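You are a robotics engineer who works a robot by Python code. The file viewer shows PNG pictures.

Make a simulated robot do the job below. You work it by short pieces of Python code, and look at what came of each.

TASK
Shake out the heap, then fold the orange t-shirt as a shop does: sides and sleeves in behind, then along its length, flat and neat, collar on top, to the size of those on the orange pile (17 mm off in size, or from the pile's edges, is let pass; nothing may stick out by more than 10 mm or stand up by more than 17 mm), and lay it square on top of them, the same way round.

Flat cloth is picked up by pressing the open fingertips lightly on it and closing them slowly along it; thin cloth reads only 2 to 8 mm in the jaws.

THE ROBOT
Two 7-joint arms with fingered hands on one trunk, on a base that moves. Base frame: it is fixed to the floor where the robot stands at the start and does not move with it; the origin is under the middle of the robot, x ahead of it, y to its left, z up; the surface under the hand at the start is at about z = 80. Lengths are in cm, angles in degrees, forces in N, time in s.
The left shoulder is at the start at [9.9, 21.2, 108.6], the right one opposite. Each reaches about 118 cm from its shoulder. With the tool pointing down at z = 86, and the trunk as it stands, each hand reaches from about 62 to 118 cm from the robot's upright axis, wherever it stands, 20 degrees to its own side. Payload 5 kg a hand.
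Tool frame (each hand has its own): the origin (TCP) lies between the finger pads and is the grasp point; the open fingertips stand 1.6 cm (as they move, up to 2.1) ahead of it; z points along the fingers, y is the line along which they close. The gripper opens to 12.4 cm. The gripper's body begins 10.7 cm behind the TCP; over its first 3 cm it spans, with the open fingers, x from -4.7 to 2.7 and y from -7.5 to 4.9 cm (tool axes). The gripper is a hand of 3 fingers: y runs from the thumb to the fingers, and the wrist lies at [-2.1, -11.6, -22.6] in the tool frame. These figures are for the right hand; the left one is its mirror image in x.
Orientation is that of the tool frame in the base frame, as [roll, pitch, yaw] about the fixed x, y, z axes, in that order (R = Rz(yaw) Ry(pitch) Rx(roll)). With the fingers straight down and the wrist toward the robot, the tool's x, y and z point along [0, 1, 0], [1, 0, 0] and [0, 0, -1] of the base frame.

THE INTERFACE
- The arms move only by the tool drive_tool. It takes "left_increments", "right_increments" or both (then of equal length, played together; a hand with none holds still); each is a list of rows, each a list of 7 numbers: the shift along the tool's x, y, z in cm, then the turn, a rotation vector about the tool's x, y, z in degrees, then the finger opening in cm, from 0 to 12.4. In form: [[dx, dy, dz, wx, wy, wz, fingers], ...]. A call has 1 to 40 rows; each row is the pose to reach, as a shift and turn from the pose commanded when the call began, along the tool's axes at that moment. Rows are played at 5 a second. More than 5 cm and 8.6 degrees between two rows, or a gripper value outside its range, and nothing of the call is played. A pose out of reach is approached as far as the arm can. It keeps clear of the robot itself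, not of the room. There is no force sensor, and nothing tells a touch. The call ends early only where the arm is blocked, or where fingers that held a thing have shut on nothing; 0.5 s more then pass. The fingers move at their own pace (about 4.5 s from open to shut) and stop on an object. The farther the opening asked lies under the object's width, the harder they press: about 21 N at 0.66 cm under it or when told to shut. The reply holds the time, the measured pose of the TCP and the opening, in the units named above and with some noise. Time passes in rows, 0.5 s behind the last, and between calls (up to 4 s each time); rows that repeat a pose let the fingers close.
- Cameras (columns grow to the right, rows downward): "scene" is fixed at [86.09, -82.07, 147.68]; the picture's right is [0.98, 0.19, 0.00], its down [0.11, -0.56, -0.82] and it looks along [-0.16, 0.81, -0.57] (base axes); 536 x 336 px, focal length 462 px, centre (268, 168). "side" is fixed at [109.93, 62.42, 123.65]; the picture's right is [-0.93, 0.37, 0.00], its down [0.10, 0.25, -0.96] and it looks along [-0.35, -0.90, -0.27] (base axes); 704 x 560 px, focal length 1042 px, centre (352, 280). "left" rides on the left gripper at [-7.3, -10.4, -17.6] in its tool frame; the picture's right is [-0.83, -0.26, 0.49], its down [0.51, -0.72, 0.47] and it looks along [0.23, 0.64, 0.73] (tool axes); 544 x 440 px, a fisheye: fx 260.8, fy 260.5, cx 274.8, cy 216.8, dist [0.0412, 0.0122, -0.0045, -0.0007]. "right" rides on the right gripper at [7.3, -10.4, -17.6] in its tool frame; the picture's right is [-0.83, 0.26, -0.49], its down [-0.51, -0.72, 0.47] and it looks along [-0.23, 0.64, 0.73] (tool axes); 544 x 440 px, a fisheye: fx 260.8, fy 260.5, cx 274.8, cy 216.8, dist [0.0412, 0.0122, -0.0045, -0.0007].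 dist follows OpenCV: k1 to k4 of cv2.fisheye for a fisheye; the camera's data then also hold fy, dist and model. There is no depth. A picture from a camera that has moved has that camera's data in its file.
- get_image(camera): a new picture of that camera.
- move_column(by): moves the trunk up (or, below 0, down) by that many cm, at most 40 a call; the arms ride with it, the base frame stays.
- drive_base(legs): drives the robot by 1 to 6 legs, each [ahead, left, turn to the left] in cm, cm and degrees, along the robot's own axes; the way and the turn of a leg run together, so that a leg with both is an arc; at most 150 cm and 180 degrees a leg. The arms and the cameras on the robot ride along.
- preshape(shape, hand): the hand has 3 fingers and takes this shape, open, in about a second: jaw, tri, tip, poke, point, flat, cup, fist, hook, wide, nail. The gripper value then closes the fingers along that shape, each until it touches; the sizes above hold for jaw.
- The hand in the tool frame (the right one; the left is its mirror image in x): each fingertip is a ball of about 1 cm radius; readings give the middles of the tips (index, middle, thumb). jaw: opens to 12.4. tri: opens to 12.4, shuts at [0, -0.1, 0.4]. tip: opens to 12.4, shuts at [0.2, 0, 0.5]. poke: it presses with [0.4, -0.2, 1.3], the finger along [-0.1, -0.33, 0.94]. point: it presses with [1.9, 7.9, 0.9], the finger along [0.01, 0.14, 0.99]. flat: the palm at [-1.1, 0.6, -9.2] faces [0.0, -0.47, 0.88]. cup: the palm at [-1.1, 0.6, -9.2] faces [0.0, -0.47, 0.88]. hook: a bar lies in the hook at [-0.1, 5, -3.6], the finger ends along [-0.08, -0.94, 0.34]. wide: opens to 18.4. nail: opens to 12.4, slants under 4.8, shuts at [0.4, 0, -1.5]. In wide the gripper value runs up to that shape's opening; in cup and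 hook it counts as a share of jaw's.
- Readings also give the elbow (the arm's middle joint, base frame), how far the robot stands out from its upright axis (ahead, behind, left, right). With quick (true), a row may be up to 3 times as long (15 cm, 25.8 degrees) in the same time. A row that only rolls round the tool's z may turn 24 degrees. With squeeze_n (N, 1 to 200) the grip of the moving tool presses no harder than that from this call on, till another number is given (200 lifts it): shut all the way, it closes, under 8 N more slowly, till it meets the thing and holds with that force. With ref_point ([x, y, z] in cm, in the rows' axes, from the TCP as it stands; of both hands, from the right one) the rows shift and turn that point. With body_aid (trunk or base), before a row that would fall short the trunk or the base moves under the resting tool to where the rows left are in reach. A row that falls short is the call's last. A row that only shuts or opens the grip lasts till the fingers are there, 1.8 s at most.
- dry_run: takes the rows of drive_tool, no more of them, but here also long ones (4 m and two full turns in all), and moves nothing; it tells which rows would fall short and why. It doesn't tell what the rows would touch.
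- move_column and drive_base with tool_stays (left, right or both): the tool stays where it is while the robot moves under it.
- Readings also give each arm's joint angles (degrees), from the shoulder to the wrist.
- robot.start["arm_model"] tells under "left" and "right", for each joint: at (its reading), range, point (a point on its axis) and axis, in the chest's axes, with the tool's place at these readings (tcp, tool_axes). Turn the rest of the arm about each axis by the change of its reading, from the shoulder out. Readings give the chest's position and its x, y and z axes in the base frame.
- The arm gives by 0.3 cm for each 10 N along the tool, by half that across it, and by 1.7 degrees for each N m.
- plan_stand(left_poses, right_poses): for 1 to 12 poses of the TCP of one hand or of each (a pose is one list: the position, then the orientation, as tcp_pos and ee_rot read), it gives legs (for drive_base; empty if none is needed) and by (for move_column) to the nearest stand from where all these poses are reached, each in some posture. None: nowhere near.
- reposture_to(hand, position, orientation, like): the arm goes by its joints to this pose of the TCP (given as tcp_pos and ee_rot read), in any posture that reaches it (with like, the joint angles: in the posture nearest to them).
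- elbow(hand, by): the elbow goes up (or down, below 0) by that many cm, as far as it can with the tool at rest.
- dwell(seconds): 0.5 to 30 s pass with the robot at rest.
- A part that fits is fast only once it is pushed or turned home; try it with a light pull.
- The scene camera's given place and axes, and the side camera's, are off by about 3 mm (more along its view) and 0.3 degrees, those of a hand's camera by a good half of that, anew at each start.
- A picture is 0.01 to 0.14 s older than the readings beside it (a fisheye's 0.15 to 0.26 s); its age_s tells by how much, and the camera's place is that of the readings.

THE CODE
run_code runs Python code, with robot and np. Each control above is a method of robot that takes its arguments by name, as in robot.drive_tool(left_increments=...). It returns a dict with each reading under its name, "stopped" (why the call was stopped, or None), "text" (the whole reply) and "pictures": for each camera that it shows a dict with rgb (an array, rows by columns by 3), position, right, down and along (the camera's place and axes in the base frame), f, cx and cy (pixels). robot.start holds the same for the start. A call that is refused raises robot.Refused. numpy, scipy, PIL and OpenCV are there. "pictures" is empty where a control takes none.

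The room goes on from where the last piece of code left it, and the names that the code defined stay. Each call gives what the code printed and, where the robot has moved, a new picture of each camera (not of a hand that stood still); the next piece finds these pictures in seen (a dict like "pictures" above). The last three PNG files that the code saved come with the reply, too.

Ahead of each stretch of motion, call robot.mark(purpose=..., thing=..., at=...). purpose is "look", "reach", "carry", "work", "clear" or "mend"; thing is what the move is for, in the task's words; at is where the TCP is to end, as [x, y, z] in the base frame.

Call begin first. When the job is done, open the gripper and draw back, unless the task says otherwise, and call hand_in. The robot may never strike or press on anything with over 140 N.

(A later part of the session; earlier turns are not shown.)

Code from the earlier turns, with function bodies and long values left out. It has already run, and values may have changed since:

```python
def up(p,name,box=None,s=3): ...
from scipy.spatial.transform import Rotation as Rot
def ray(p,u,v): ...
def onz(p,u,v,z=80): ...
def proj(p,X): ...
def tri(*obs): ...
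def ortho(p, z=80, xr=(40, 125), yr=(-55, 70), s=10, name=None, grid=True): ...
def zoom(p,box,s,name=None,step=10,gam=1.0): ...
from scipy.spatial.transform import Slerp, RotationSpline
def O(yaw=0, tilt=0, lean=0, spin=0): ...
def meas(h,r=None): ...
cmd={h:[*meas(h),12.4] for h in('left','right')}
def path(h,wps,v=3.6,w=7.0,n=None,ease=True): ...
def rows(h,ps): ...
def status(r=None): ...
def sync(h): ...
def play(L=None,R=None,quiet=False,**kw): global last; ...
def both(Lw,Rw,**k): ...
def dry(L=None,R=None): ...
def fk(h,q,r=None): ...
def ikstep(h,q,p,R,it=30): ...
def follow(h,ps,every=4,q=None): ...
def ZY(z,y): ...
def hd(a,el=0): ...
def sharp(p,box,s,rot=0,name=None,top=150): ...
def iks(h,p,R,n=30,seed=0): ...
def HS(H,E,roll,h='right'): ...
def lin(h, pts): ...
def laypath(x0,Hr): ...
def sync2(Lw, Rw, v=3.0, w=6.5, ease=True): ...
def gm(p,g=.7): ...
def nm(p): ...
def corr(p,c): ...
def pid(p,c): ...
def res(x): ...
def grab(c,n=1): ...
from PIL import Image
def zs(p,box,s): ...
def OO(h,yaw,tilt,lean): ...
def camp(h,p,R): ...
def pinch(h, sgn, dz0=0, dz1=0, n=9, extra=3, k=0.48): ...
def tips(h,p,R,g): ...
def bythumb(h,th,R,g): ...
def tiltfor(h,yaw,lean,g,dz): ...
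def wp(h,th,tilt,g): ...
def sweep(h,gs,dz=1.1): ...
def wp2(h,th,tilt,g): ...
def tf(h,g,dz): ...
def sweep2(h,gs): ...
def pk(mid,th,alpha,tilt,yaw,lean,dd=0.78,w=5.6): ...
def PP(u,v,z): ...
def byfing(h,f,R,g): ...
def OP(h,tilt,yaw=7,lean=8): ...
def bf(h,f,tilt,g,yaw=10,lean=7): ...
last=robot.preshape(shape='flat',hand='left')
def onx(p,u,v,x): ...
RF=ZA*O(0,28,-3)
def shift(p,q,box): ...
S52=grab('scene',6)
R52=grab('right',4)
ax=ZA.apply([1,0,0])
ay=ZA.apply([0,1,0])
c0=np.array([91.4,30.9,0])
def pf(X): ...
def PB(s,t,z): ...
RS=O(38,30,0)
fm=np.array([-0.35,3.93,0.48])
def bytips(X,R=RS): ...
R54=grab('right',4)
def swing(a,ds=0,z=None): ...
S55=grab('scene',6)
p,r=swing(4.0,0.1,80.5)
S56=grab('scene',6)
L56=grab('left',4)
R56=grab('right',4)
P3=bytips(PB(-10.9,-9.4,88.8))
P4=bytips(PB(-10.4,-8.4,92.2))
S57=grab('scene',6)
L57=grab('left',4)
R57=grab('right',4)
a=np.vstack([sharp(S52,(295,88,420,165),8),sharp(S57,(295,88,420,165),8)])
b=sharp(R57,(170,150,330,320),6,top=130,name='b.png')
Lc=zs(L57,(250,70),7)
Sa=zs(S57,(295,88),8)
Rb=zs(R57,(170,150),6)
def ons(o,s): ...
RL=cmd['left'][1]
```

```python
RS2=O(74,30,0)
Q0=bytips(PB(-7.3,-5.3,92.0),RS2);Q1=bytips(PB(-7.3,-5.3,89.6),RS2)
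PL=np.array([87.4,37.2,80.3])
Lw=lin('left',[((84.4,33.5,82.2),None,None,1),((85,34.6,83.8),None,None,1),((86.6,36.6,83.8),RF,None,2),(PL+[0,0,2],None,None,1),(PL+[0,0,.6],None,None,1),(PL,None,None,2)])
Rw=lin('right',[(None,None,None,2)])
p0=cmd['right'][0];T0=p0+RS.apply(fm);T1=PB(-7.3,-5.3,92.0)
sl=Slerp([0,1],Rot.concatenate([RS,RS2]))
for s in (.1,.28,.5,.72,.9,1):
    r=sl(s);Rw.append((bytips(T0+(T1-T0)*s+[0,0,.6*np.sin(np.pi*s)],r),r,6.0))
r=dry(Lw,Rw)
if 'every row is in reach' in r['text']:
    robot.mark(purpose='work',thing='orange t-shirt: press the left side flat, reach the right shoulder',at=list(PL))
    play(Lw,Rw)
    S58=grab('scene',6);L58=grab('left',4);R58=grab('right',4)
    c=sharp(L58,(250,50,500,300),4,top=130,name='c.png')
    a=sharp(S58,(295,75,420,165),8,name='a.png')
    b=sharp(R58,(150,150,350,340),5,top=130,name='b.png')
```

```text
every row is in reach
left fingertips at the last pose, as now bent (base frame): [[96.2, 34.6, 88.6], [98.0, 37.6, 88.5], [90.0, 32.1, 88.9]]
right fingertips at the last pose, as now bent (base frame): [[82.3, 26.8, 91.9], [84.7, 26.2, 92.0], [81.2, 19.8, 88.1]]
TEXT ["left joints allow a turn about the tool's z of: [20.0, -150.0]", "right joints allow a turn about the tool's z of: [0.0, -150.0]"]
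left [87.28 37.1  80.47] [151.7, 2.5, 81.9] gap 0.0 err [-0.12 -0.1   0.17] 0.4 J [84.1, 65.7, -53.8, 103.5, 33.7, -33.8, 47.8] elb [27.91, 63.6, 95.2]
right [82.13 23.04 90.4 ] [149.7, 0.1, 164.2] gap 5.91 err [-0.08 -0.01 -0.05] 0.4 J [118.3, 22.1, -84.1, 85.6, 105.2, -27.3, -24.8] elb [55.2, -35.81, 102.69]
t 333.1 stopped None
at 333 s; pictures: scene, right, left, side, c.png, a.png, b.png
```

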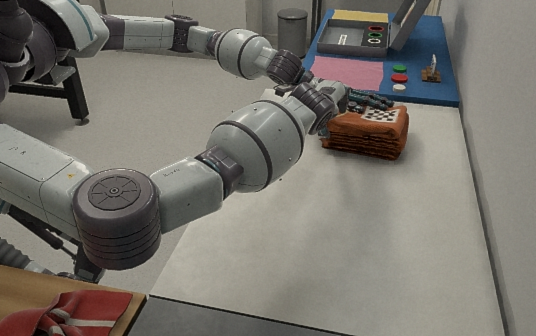

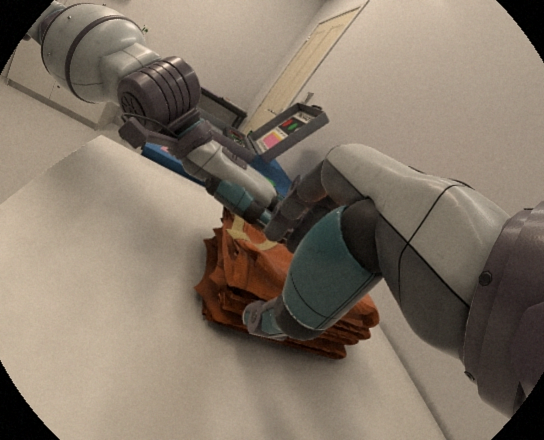

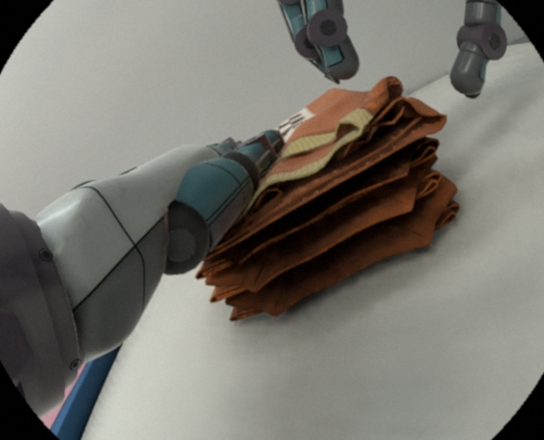

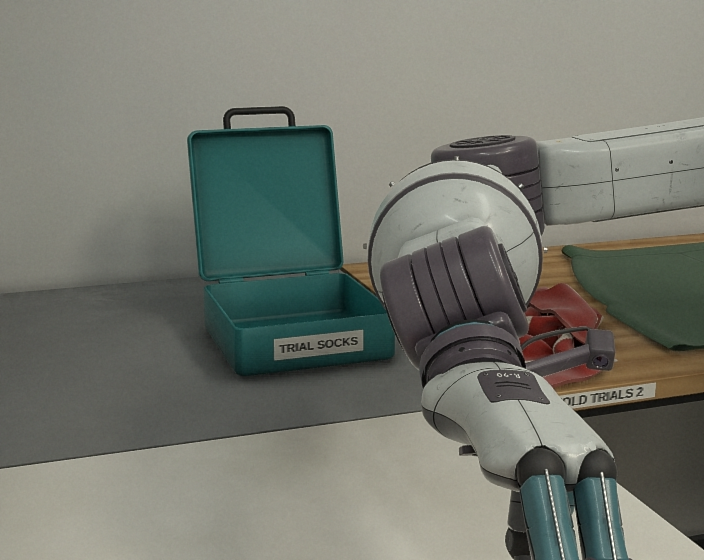

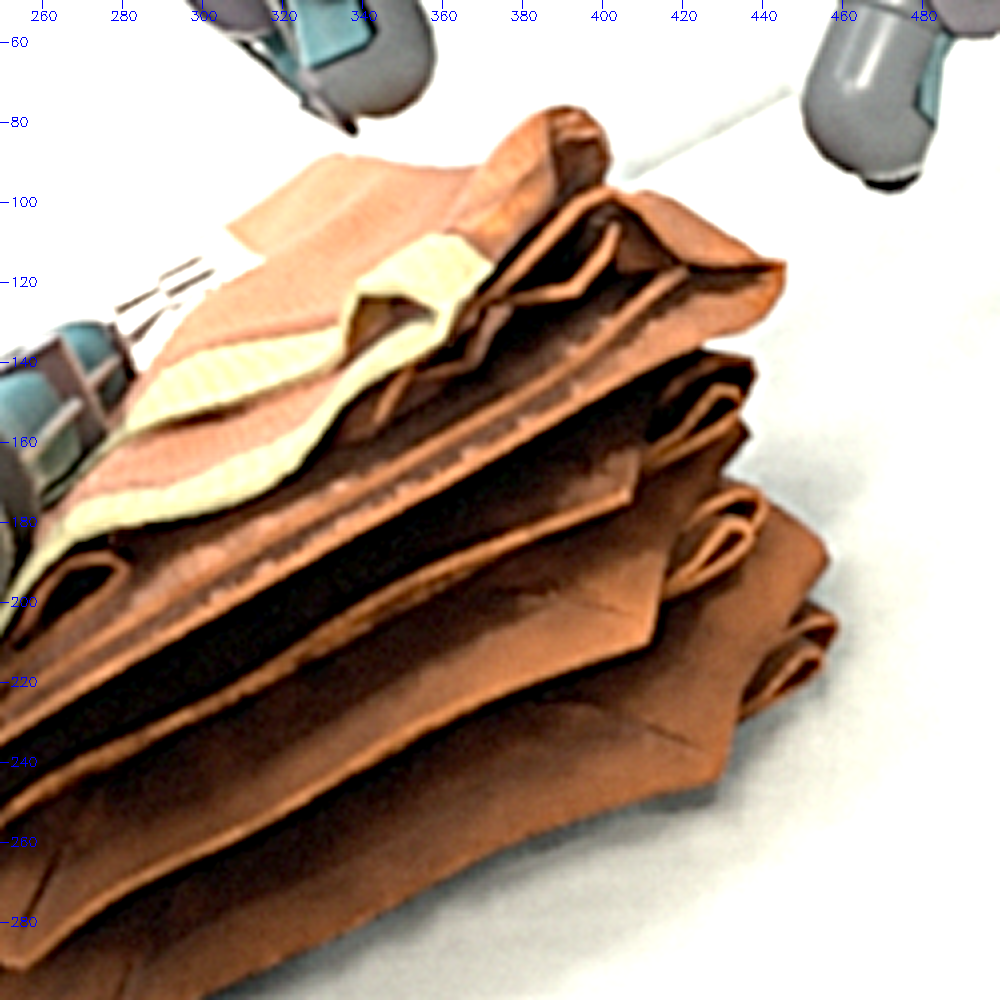

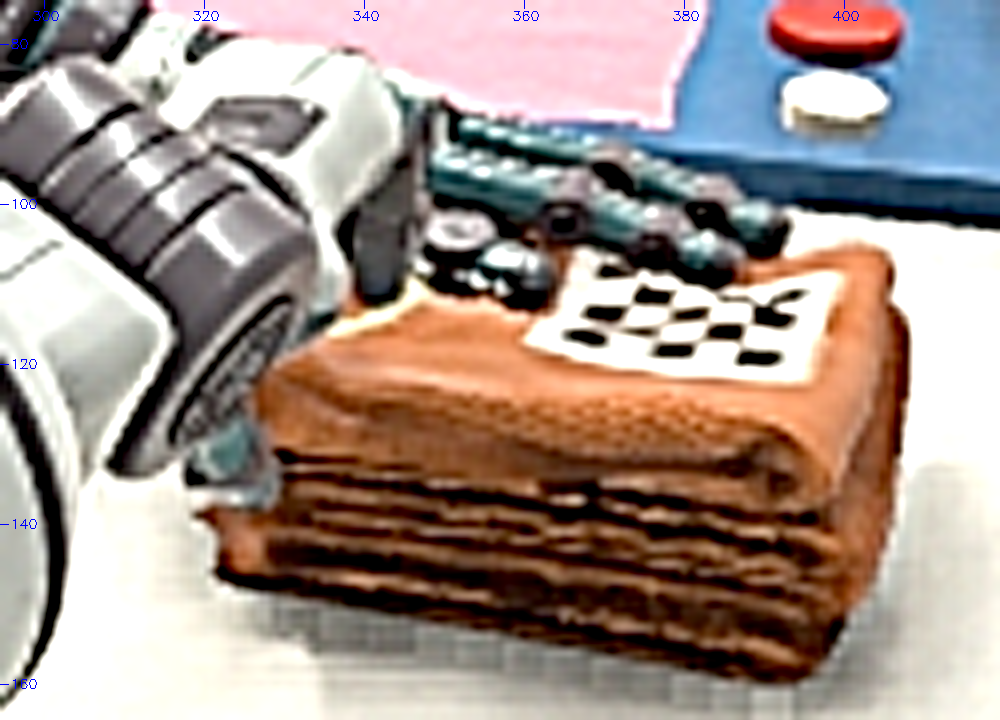

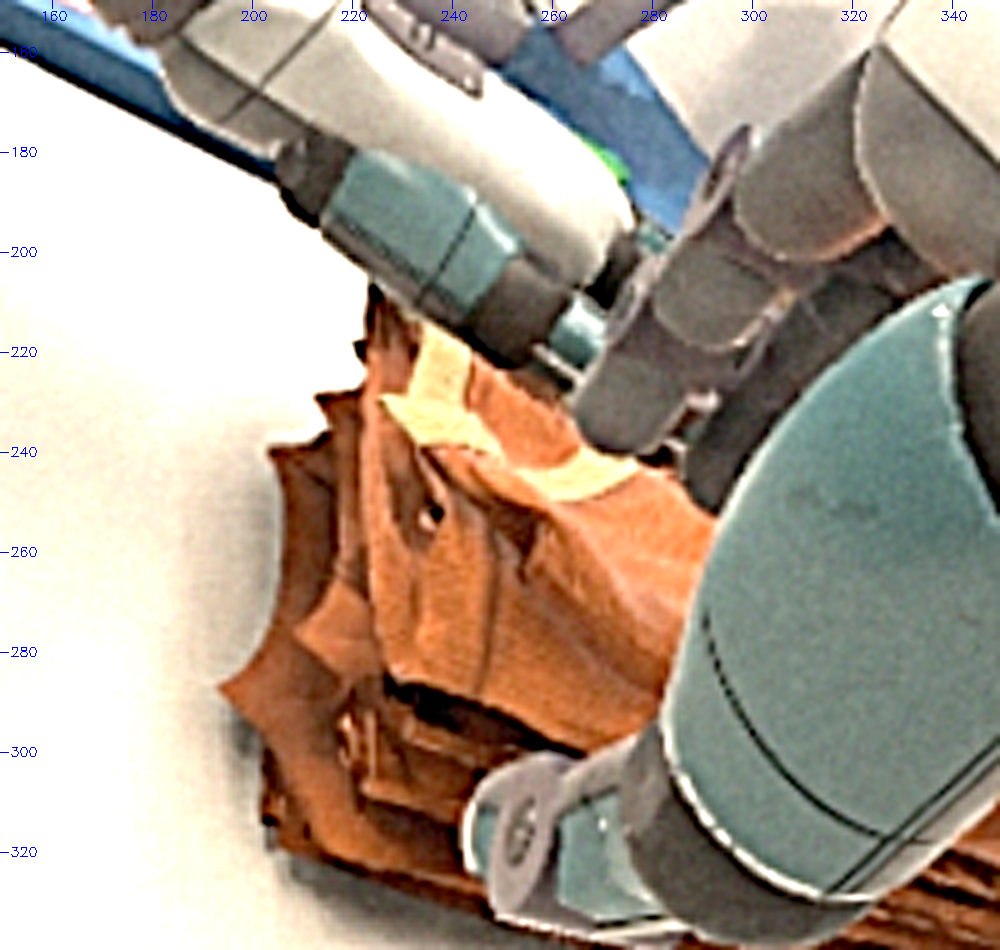

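```python
Q1=bytips(PB(-7.3,-5.7,89.75),RS2);Q2=bytips(PB(-7.4,-7.7,89.4),RS2)
robot.mark(purpose='work',thing='orange t-shirt: stroke the right shoulder out over the hem',at=list(np.round(Q2,1)))
play(None,lin('right',[(Q1,None,None,3),(Q2,None,None,4)]))
S59=grab('scene',6);L59=grab('left',4);R59=grab('right',4)
c=sharp(L59,(250,50,500,300),4,top=130,name='c.png')
a=sharp(S59,(295,75,420,165),8,name='a.png')
b=sharp(R59,(150,150,350,340),5,top=130,name='b.png')
```

```text
TEXT ["right joints allow a turn about the tool's z of: [0.0, -150.0]"]
left [87.32 37.1  80.42] [151.7, 2.5, 81.9] gap 11.89 err [-0.08 -0.1   0.12] 0.4 J [84.1, 65.7, -53.8, 103.5, 33.7, -33.8, 47.8] elb [27.91, 63.6, 95.2]
right [81.81 20.66 87.87] [149.7, 0.1, 164.0] gap 5.93 err [-0.03 -0.02  0.02] 0.3 J [116.1, 24.6, -84.0, 87.4, 105.7, -26.6, -27.3] elb [54.2, -37.9, 101.1]
t 335.3 stopped None
at 335 s; pictures: scene, right, left, side, c.png, a.png, b.png
```

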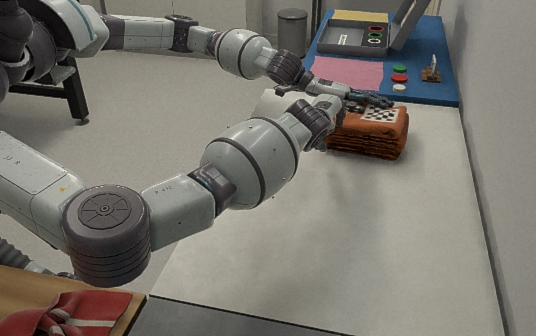

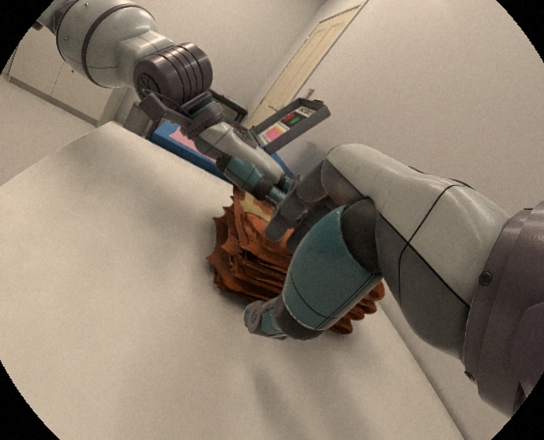

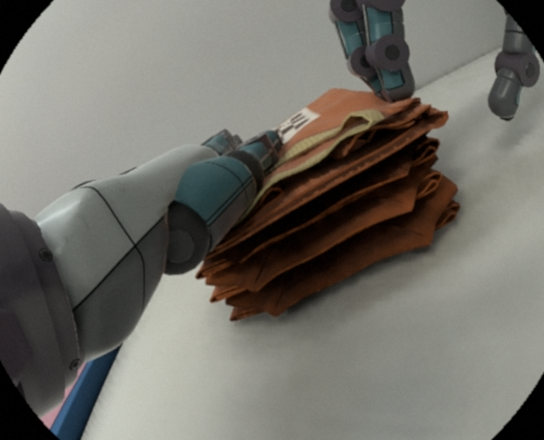

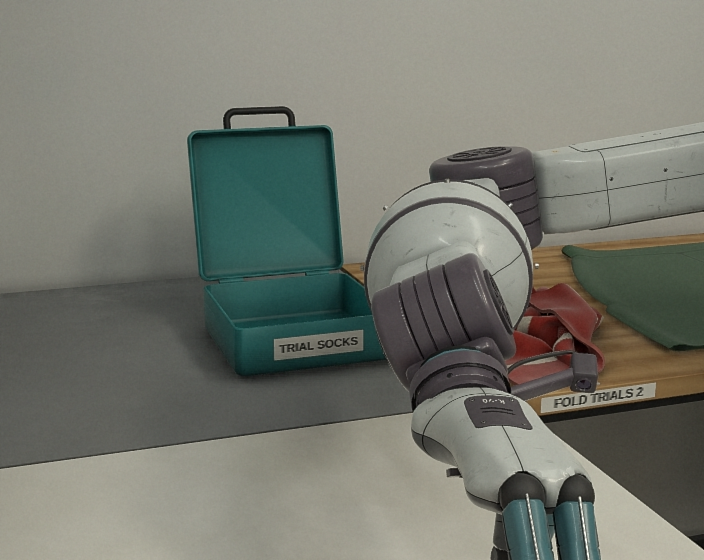

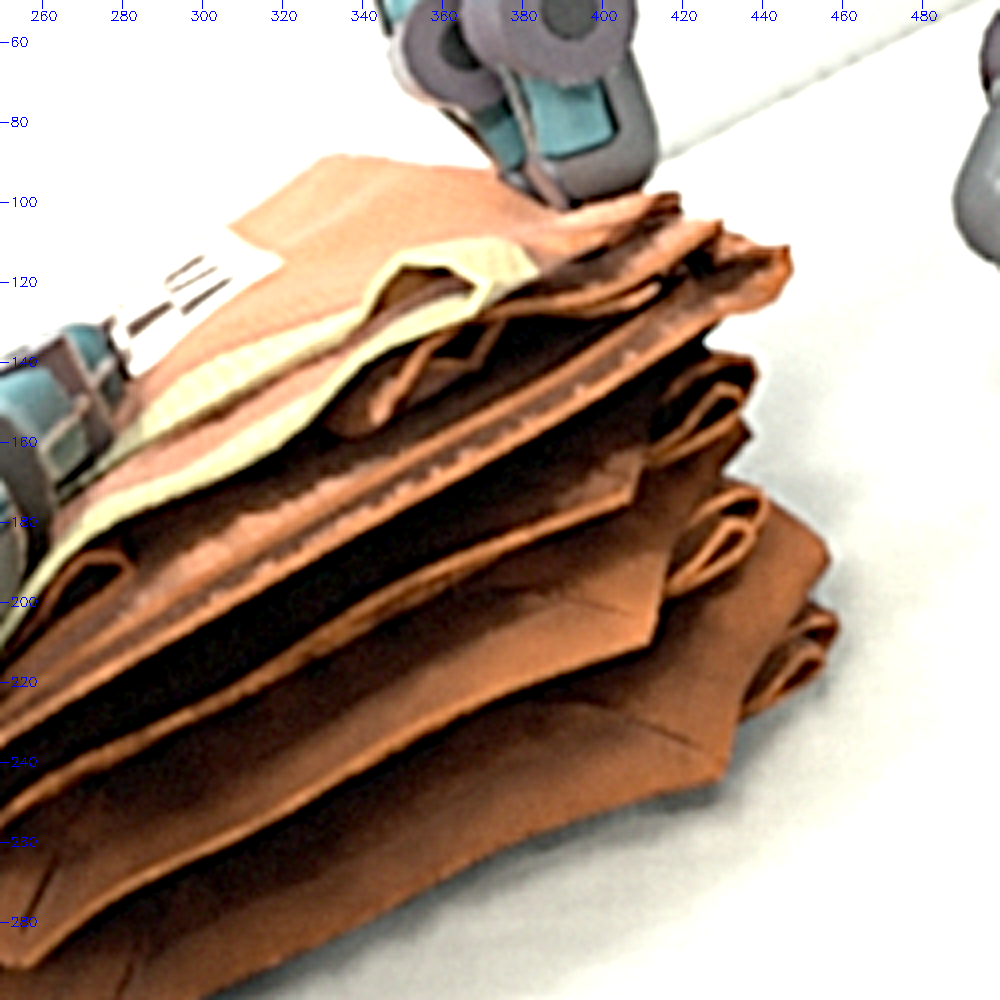

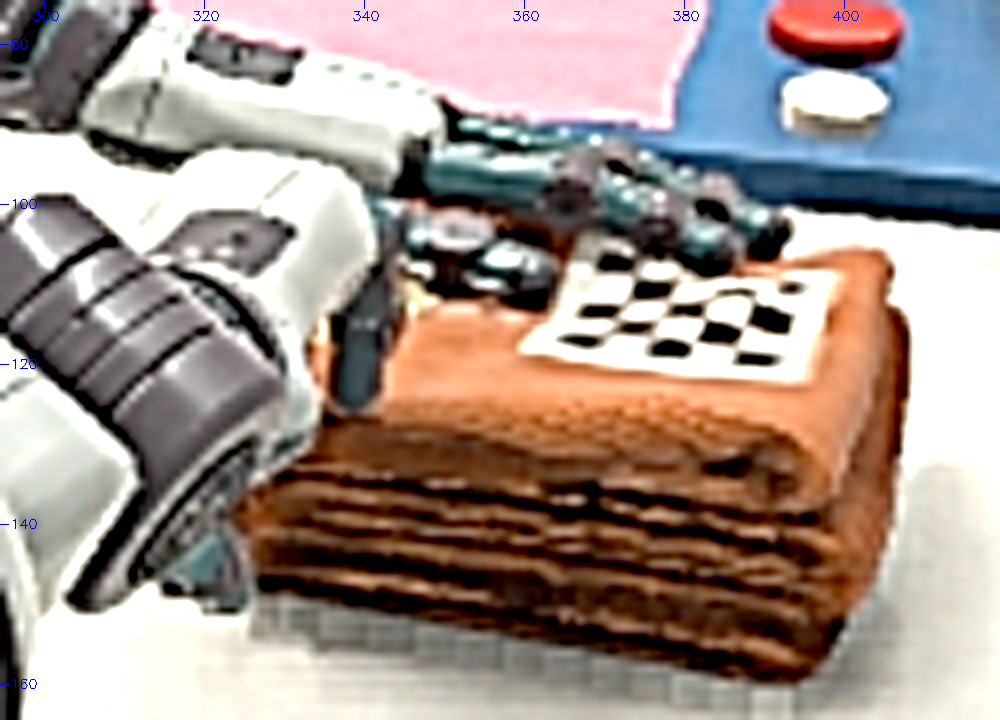

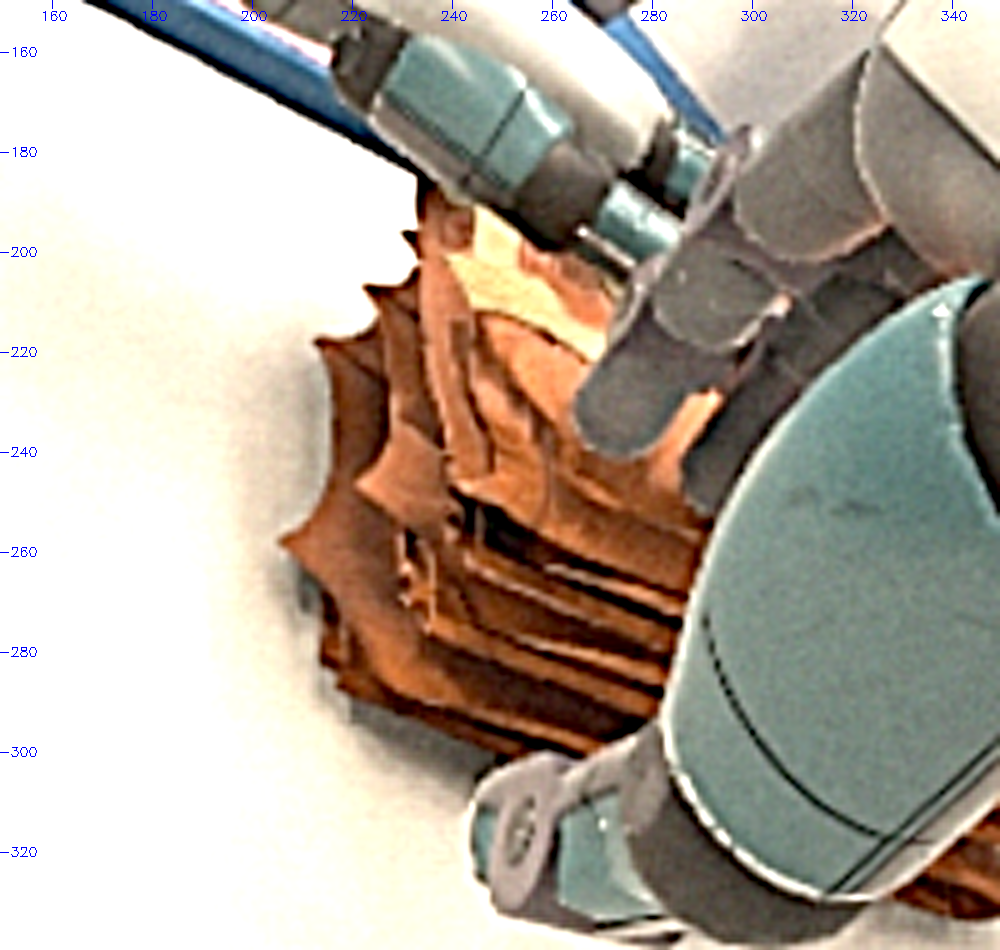

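```python
Q3=bytips(PB(-7.4,-8.1,89.5),RS2);Q4=bytips(PB(-7.5,-8.6,92.5),RS2)
robot.mark(purpose='clear',thing='orange t-shirt',at=[72,2,100])
Rw=lin('right',[(Q3,None,None,1),(Q4,None,None,2)])
sv=cmd['right'];cmd['right']=list(Rw[-1]);Rw+=path('right',[((79,14,96),O(55,22,0)),((72,2,100),O(25,8,0))],v=3.6,w=7);cmd['right']=sv
Lw=lin('left',[(None,None,None,3),((87.4,37.2,79.85),None,None,2),((87.4,37.2,82),None,None,2),((88,37,86),None,None,2),((88.5,36,90),None,None,3)])
r=dry(Lw,Rw)
if 'every row is in reach' in r['text']:
    play(Lw,Rw)
    S60=grab('scene',6);L60=grab('left',4);R60=grab('right',4)
    a=np.vstack([sharp(S52,(305,88,420,165),8),sharp(S60,(305,88,420,165),8)]);Image.fromarray(a).save('a.png')
    b=sharp(R60,(110,70,270,200),7,name='b.png')
    c=sharp(L60,(230,150,510,420),4,name='c.png',top=130)
```

```text
every row is in reach
left fingertips at the last pose, as now bent (base frame): [[97.2, 33.5, 98.9], [99.1, 36.4, 98.2], [91.1, 30.9, 98.6]]
right fingertips at the last pose, as now bent (base frame): [[75.2, 4.5, 100.0], [76.3, 2.3, 100.0], [68.3, 0.3, 99.1]]
TEXT ["left joints allow a turn about the tool's z of: [190.0, -140.0]", "right joints allow a turn about the tool's z of: [120.0, -210.0]"]
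left [88.42 35.94 89.95] [152.1, 2.6, 81.9] gap 0.0 err [-0.08 -0.06 -0.05] 0.2 J [93.5, 65.2, -53.9, 104.7, 43.5, -41.8, 41.8] elb [30.11, 63.39, 98.19]
right [72.03  1.96 99.96] [171.8, 0.0, 115.0] gap 5.93 err [ 0.03 -0.04 -0.04] 0.2 J [145.4, 39.2, -96.6, 118.5, 66.3, -63.2, 63.6] elb [47.19, -48.7, 121.21]
t 338.6 stopped None
at 339 s; pictures: scene, right, left, side, a.png, b.png, c.png
```

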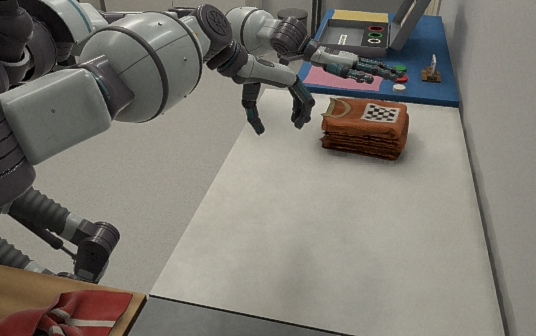

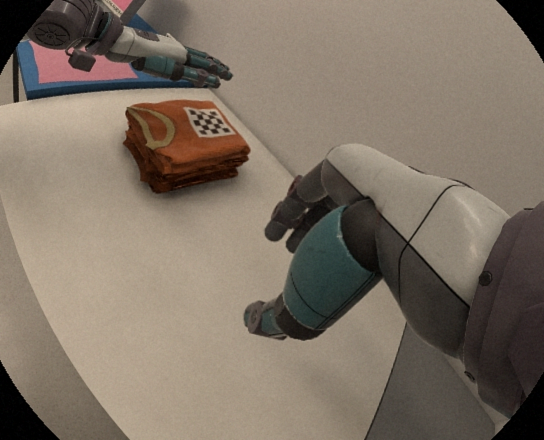

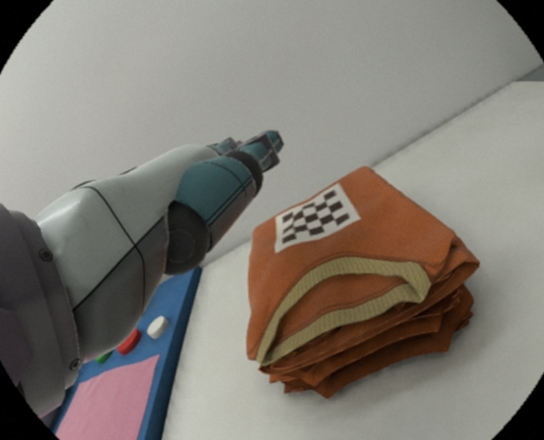

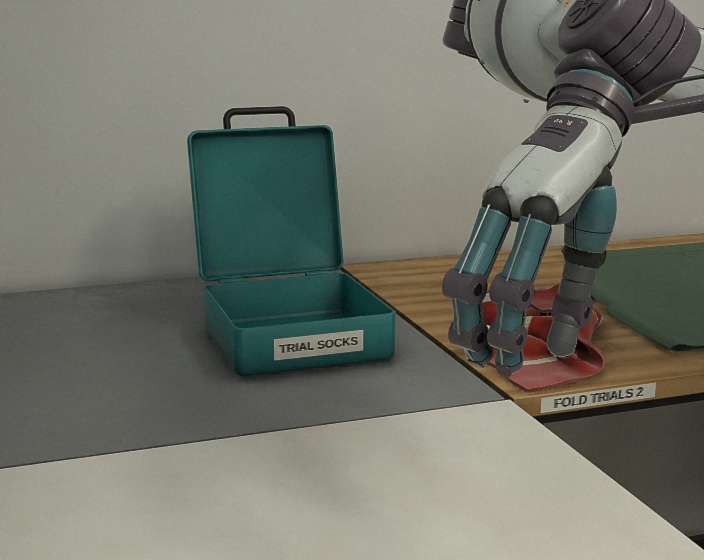

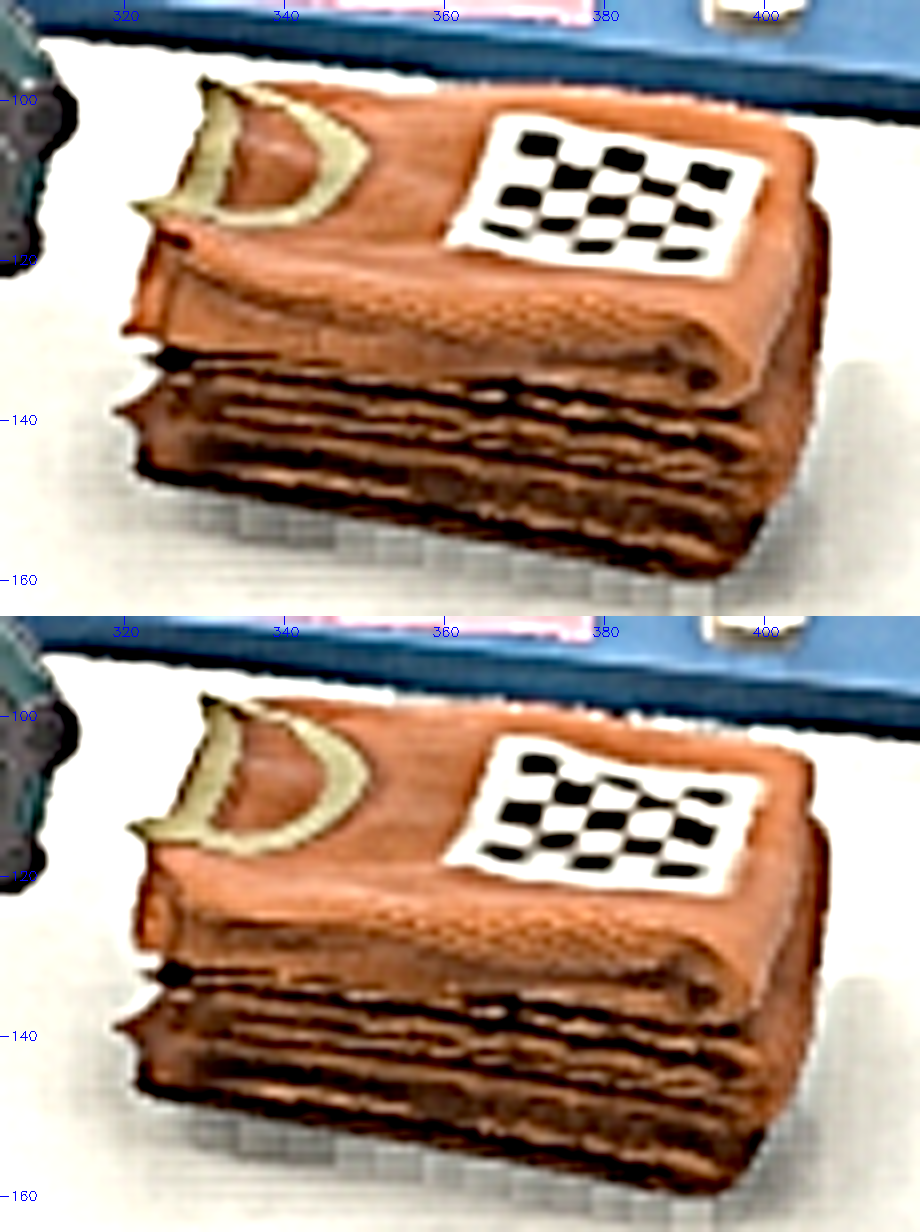

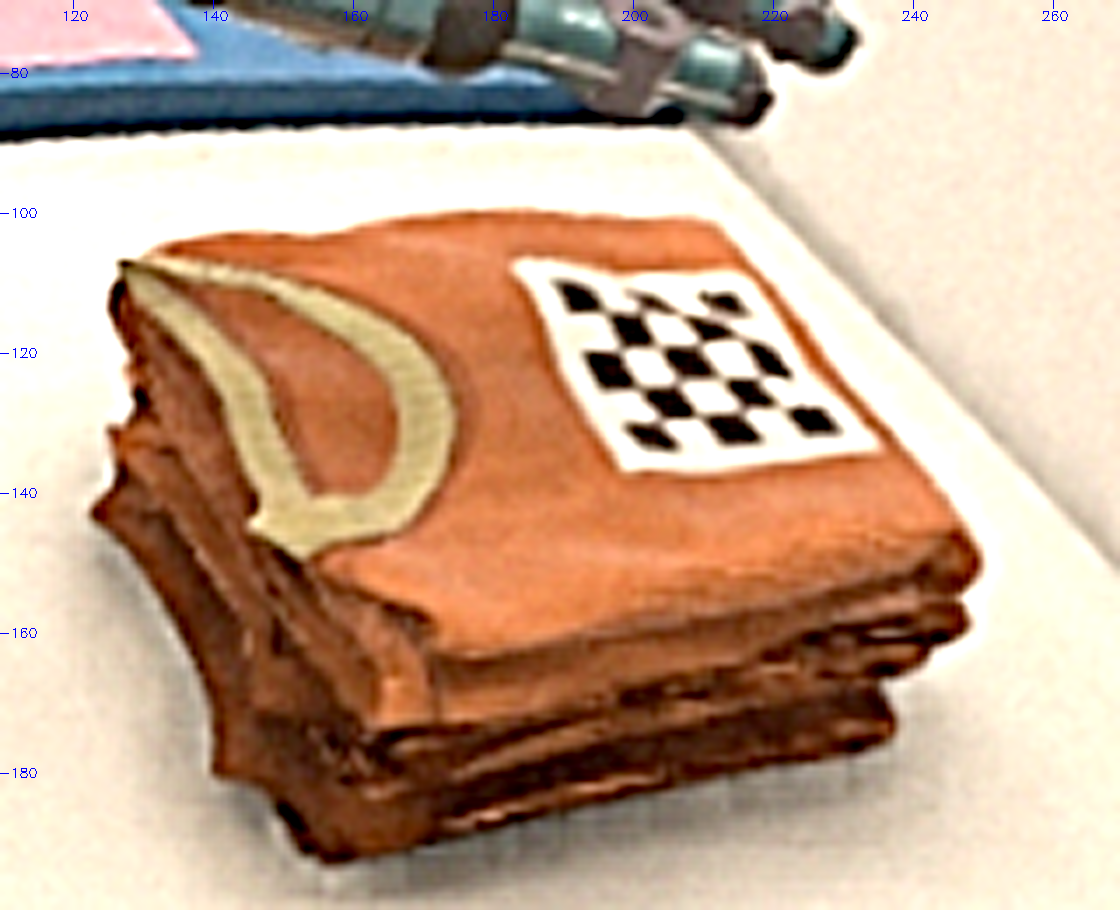

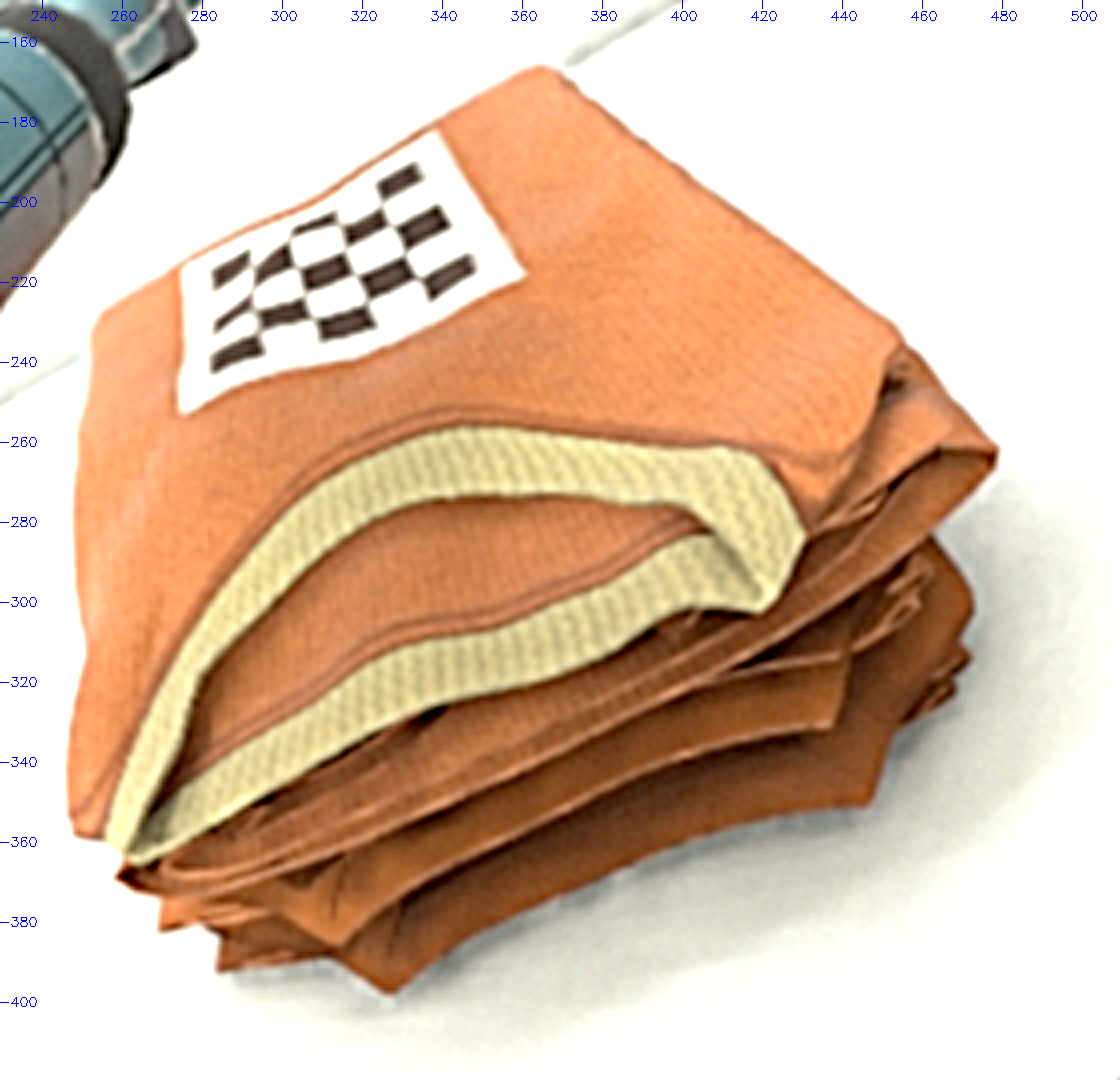

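```python
def rotcorr(p,obs):
    # small rotation of the camera so that known points fall on their pixels
    from scipy.optimize import least_squares
    def mk(w):
        q=dict(p);Z=Rot.from_rotvec(w[:3])
        for k in('right','down','along'): q[k]=Z.apply(p[k])
        q['position']=np.array(p['position'])+w[3:]
        return q
    f=lambda w:np.r_[np.concatenate([proj(mk(w),X)-np.array(uv) for X,uv in obs]),w[:3]*60,w[3:]*2]
    r=least_squares(f,np.zeros(6));print('res',np.round(f(r.x)[:-6],1),np.round(r.x,3));return mk(r.x)
Lc=zs(L60,(230,150),4);Sa=zs(S60,(305,88),8);Rb=zs(R60,(110,70),7)
tR=PB(-11.77,-4.54,81.46);tL=PB(-11.2,5.45,81.33)
R52b=zs(R52,(110,70),7)
# same pile points in R52 / R60
pairs=[((217,752),(214,772)),((95,492),(92,513)),((897,722),(893,738)),((330,847),(326,863))]
obs=[]
for a_,b_ in pairs:
    X=onz(*R52b(*a_),81.3);obs.append((X,Rb(*b_)[1:]))
R60c=rotcorr(R60,obs);Rb=zs(R60c,(110,70),7)
pts={'hemR':[Lc(997,450),Rb(378,725),Sa(135,948-616)],
'collarR':[Lc(767,612),Rb(247,523),Sa(130,826-616)],
'collarRbase':[Lc(806,540),Rb(303,558)],
'shoulderR':[Lc(902,342),Rb(440,652)],
'collarL':[Lc(137,865),Rb(120,262),Sa(203,694-616)],
'pile1 tipR':[Lc(872,803),Rb(214,772),Sa(113,1027-616)],
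'pile1 tipL':[Lc(392,995),Rb(92,513)],
'print nearL':[Lc(182,415),Rb(513,258),Sa(497,735-616)],
'print nearR':[Lc(527,275),Rb(622,470),Sa(443,863-616)],
'print farR':[Lc(438,128),Rb(880,448),Sa(728,895-616)],
'print farL':[Lc(182,268),Rb(745,272),Sa(765,775-616)],
'foldR top':[Lc(545,65),Rb(945,525),Sa(700,935-616)],
'neck front':[Lc(465,425),Rb(456,415),Sa(370,772-616)],
}
for k,o in pts.items():
    X,e=tri(*o);print(k,np.round(X,1),e,pf(X))
ortho(gm(L60),89,(72,108),(16,46),28,name='a.png');ortho(gm(R60c),89,(72,108),(16,46),28,name='b.png');ortho(gm(S60),89,(72,108),(16,46),28,name='c.png')
```

```text
res [-0.  -0.2 -0.1 -0.2 -0.  -0.   0.1  0.3] [ 0.01 -0.    0.   -0.   -0.01  0.09]
hemR [80.  23.5 87.1] [0.15, 0.2, 0.1] [-10.53  -8.7   87.15]
collarR [79.1 28.6 88.8] [0.14, 0.17, 0.17] [-11.95  -3.7   88.84]
collarRbase [79.7 27.3 88.8] [0.02, 0.02] [-11.23  -4.89  88.81]
shoulderR [81.4 23.8 88.9] [0.28, 0.28] [-9.16 -8.21 88.86]
collarL [80.8 38.5 88.9] [0.18, 0.07, 0.18] [-11.42   6.37  88.94]
pile1 tipR [79.2 27.5 81.6] [0.09, 0.14, 0.1] [-11.76  -4.72  81.62]
pile1 tipL [80.6 37.1 81.9] [0.03, 0.03] [-11.45   4.89  81.88]
print nearL [91.2 35.5 89.9] [0.06, 0.03, 0.03] [-0.76  4.52 89.91]
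print nearR [89.5 27.4 89.1] [0.11, 0.16, 0.11] [-1.45 -3.73 89.15]
print farR [98.4 25.9 89.6] [0.22, 0.32, 0.25] [ 7.55 -4.18 89.6 ]
print farL [100.   34.5  89.6] [0.09, 0.2, 0.24] [ 8.19  4.52 89.56]
foldR top [97.4 22.4 90. ] [0.18, 0.25, 0.24] [ 6.94 -7.78 89.95]
neck front [86.4 30.6 89.6] [0.56, 0.54, 1.08] [-4.93 -0.85 89.56]
at 339 s; pictures: a.png, b.png, c.png
```

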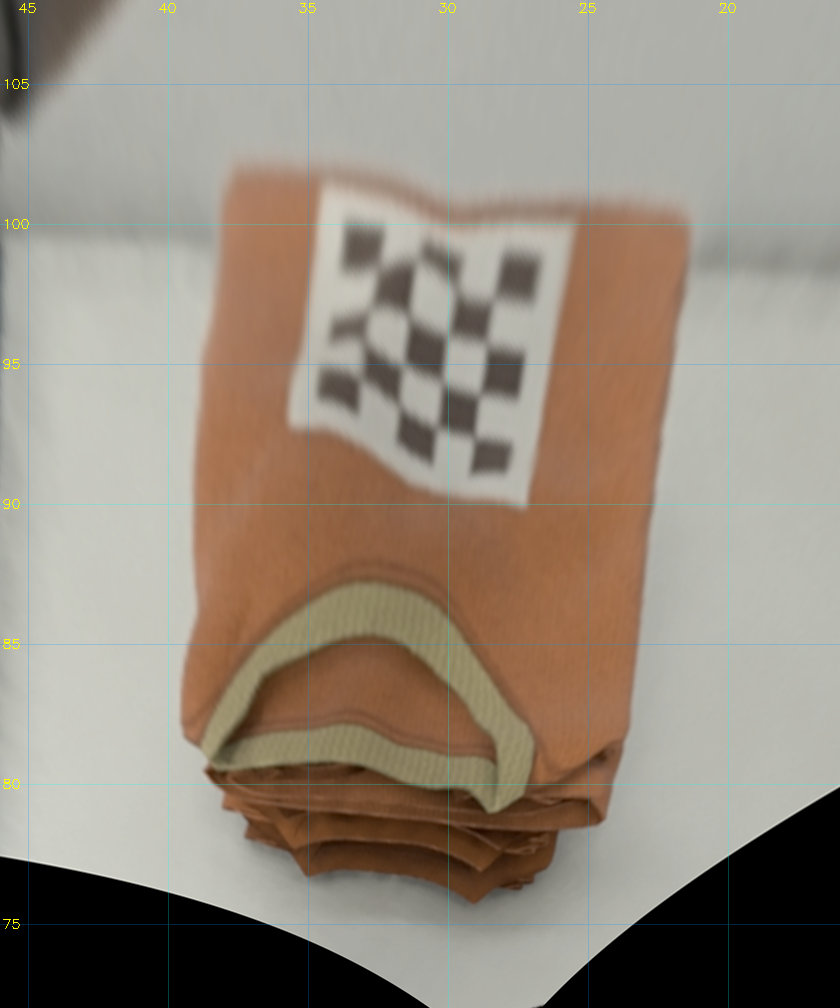

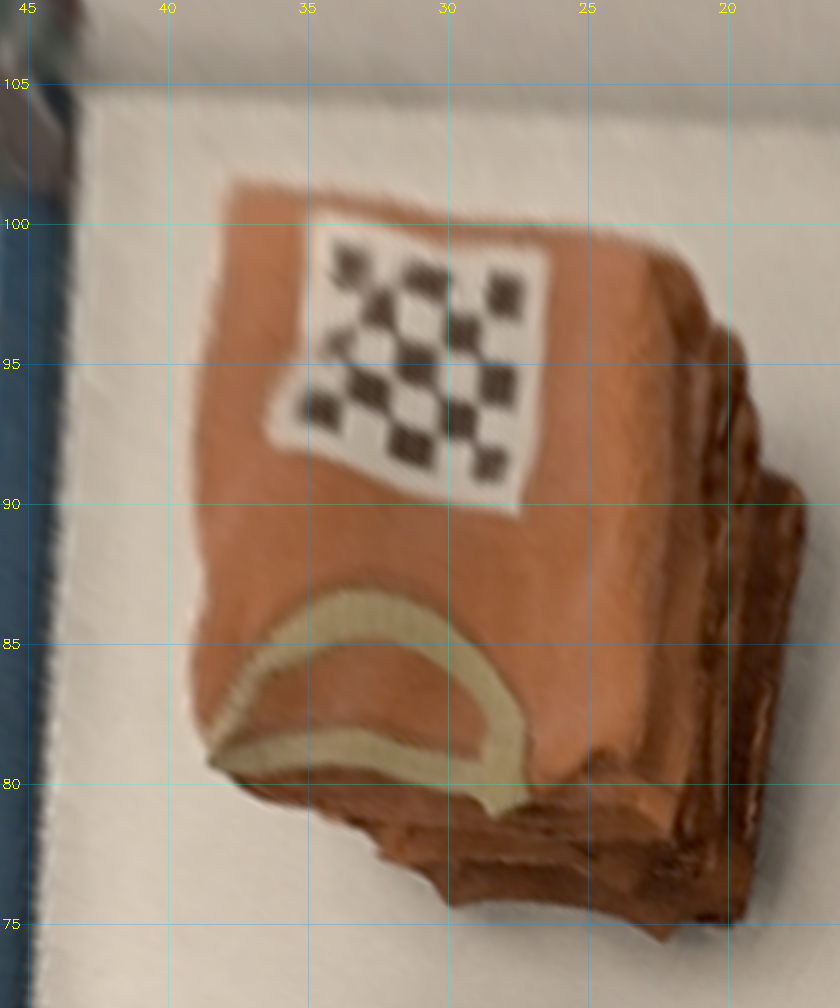

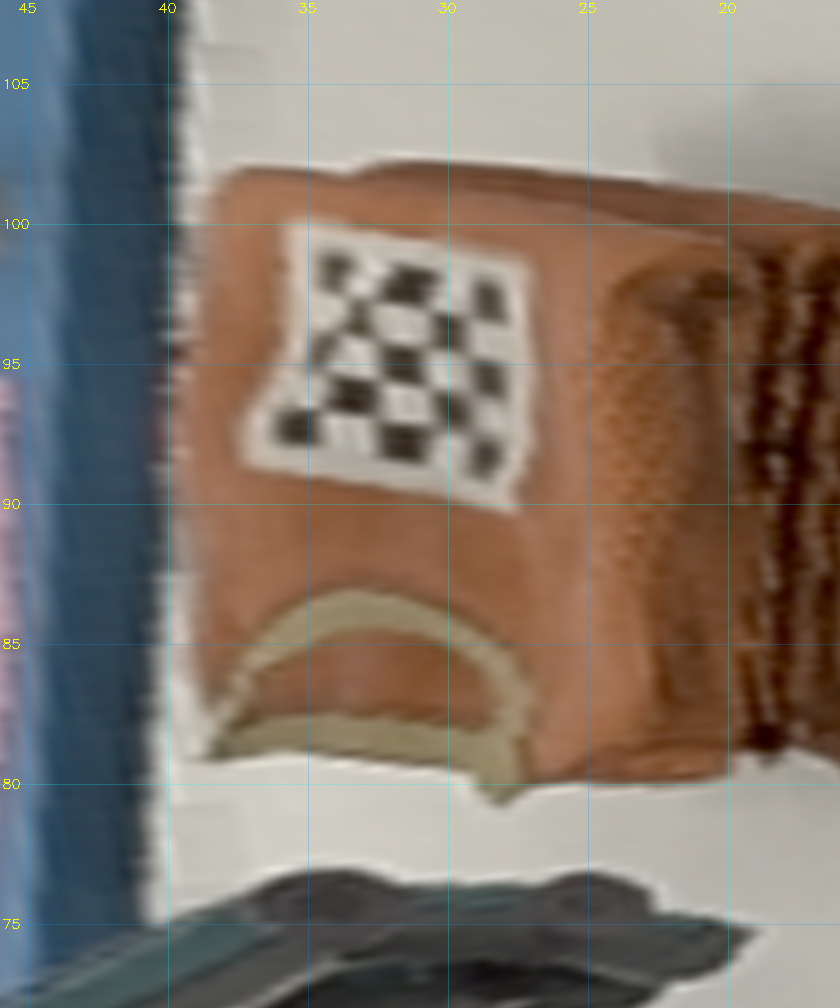

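```python
RS3=O(26,38,0);fi=np.array([0.87,3.92,0.44])
byidx=lambda X:np.array(X)-RS3.apply(fi)
nrm=0.85*ax+0.53*ay
A0=byidx(PB(-11.35,-9.25,87.55)-1.3*nrm)
PL=np.array([83.2,37.4,80.1])
Rw=path('right',[(A0-4*nrm+[0,0,3],RS3),(A0,RS3)],v=3)
n=len(Rw)
Lw=path('left',[(PL+[0,0,3.5],),(PL,)],n=n)
r=dry(Lw,Rw)
if 'every row is in reach' in r['text']:
    robot.mark(purpose='reach',thing='orange t-shirt: hem corner, left side',at=list(np.round(A0,1)))
    play(Lw,Rw)
    S61=grab('scene',6);L61=grab('left',4);R61=grab('right',4)
    c=sharp(L61,(250,50,500,300),4,top=130,name='c.png')
    a=sharp(S61,(285,75,420,165),8,name='a.png')
    b=sharp(R61,(170,120,370,310),5,top=130,name='b.png')
    T=tips('right',last['right_tcp_pos'],RS3,5.9);print([pf(t) for t in T])
    for p,box,s in((L61,(250,50),4),(S61,(285,75),8),(R61,(170,120),5)):
        print(np.round((proj(p,np.vstack([T[:2],PB(-10.53,-8.7,87.15)]))-box+.5)*s))
```

```text
every row is in reach
left fingertips at the last pose, as now bent (base frame): [[91.9, 34.9, 88.5], [93.7, 37.8, 88.3], [85.8, 32.3, 88.7]]
right fingertips at the last pose, as now bent (base frame): [[77.9, 22.5, 87.5], [79.1, 20.3, 87.5], [72.5, 18.9, 82.7]]
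TEXT ["left joints allow a turn about the tool's z of: [20.0, -140.0]", "right joints allow a turn about the tool's z of: [100.0, -350.0]"]
left [83.13 37.37 80.3 ] [151.5, 2.5, 81.9] gap 0.0 err [-0.07 -0.03  0.2 ] 0.5 J [80.0, 70.2, -52.2, 109.6, 29.8, -33.6, 53.3] elb [24.59, 65.19, 96.5]
right [75.25 20.18 85.39] [142.3, 0.2, 115.9] gap 5.93 err [-0.01 -0.   -0.09] 0.4 J [123.7, 20.9, -103.4, 114.8, 3.5, -66.9, 96.6] elb [55.79, -34.99, 105.82]
t 341.3 stopped None
[array([-12.46,  -9.94,  87.42]), array([-11.08, -12.04,  87.45]), array([-17.33, -14.07,  82.61])]
[[741. 187.]
 [786. 136.]
 [624. 234.]]
[[226. 436.]
 [254. 473.]
 [292. 434.]]
[[539. 561.]
 [649. 625.]
 [519. 534.]]
at 341 s; pictures: scene, right, left, side, c.png, a.png, b.png
```

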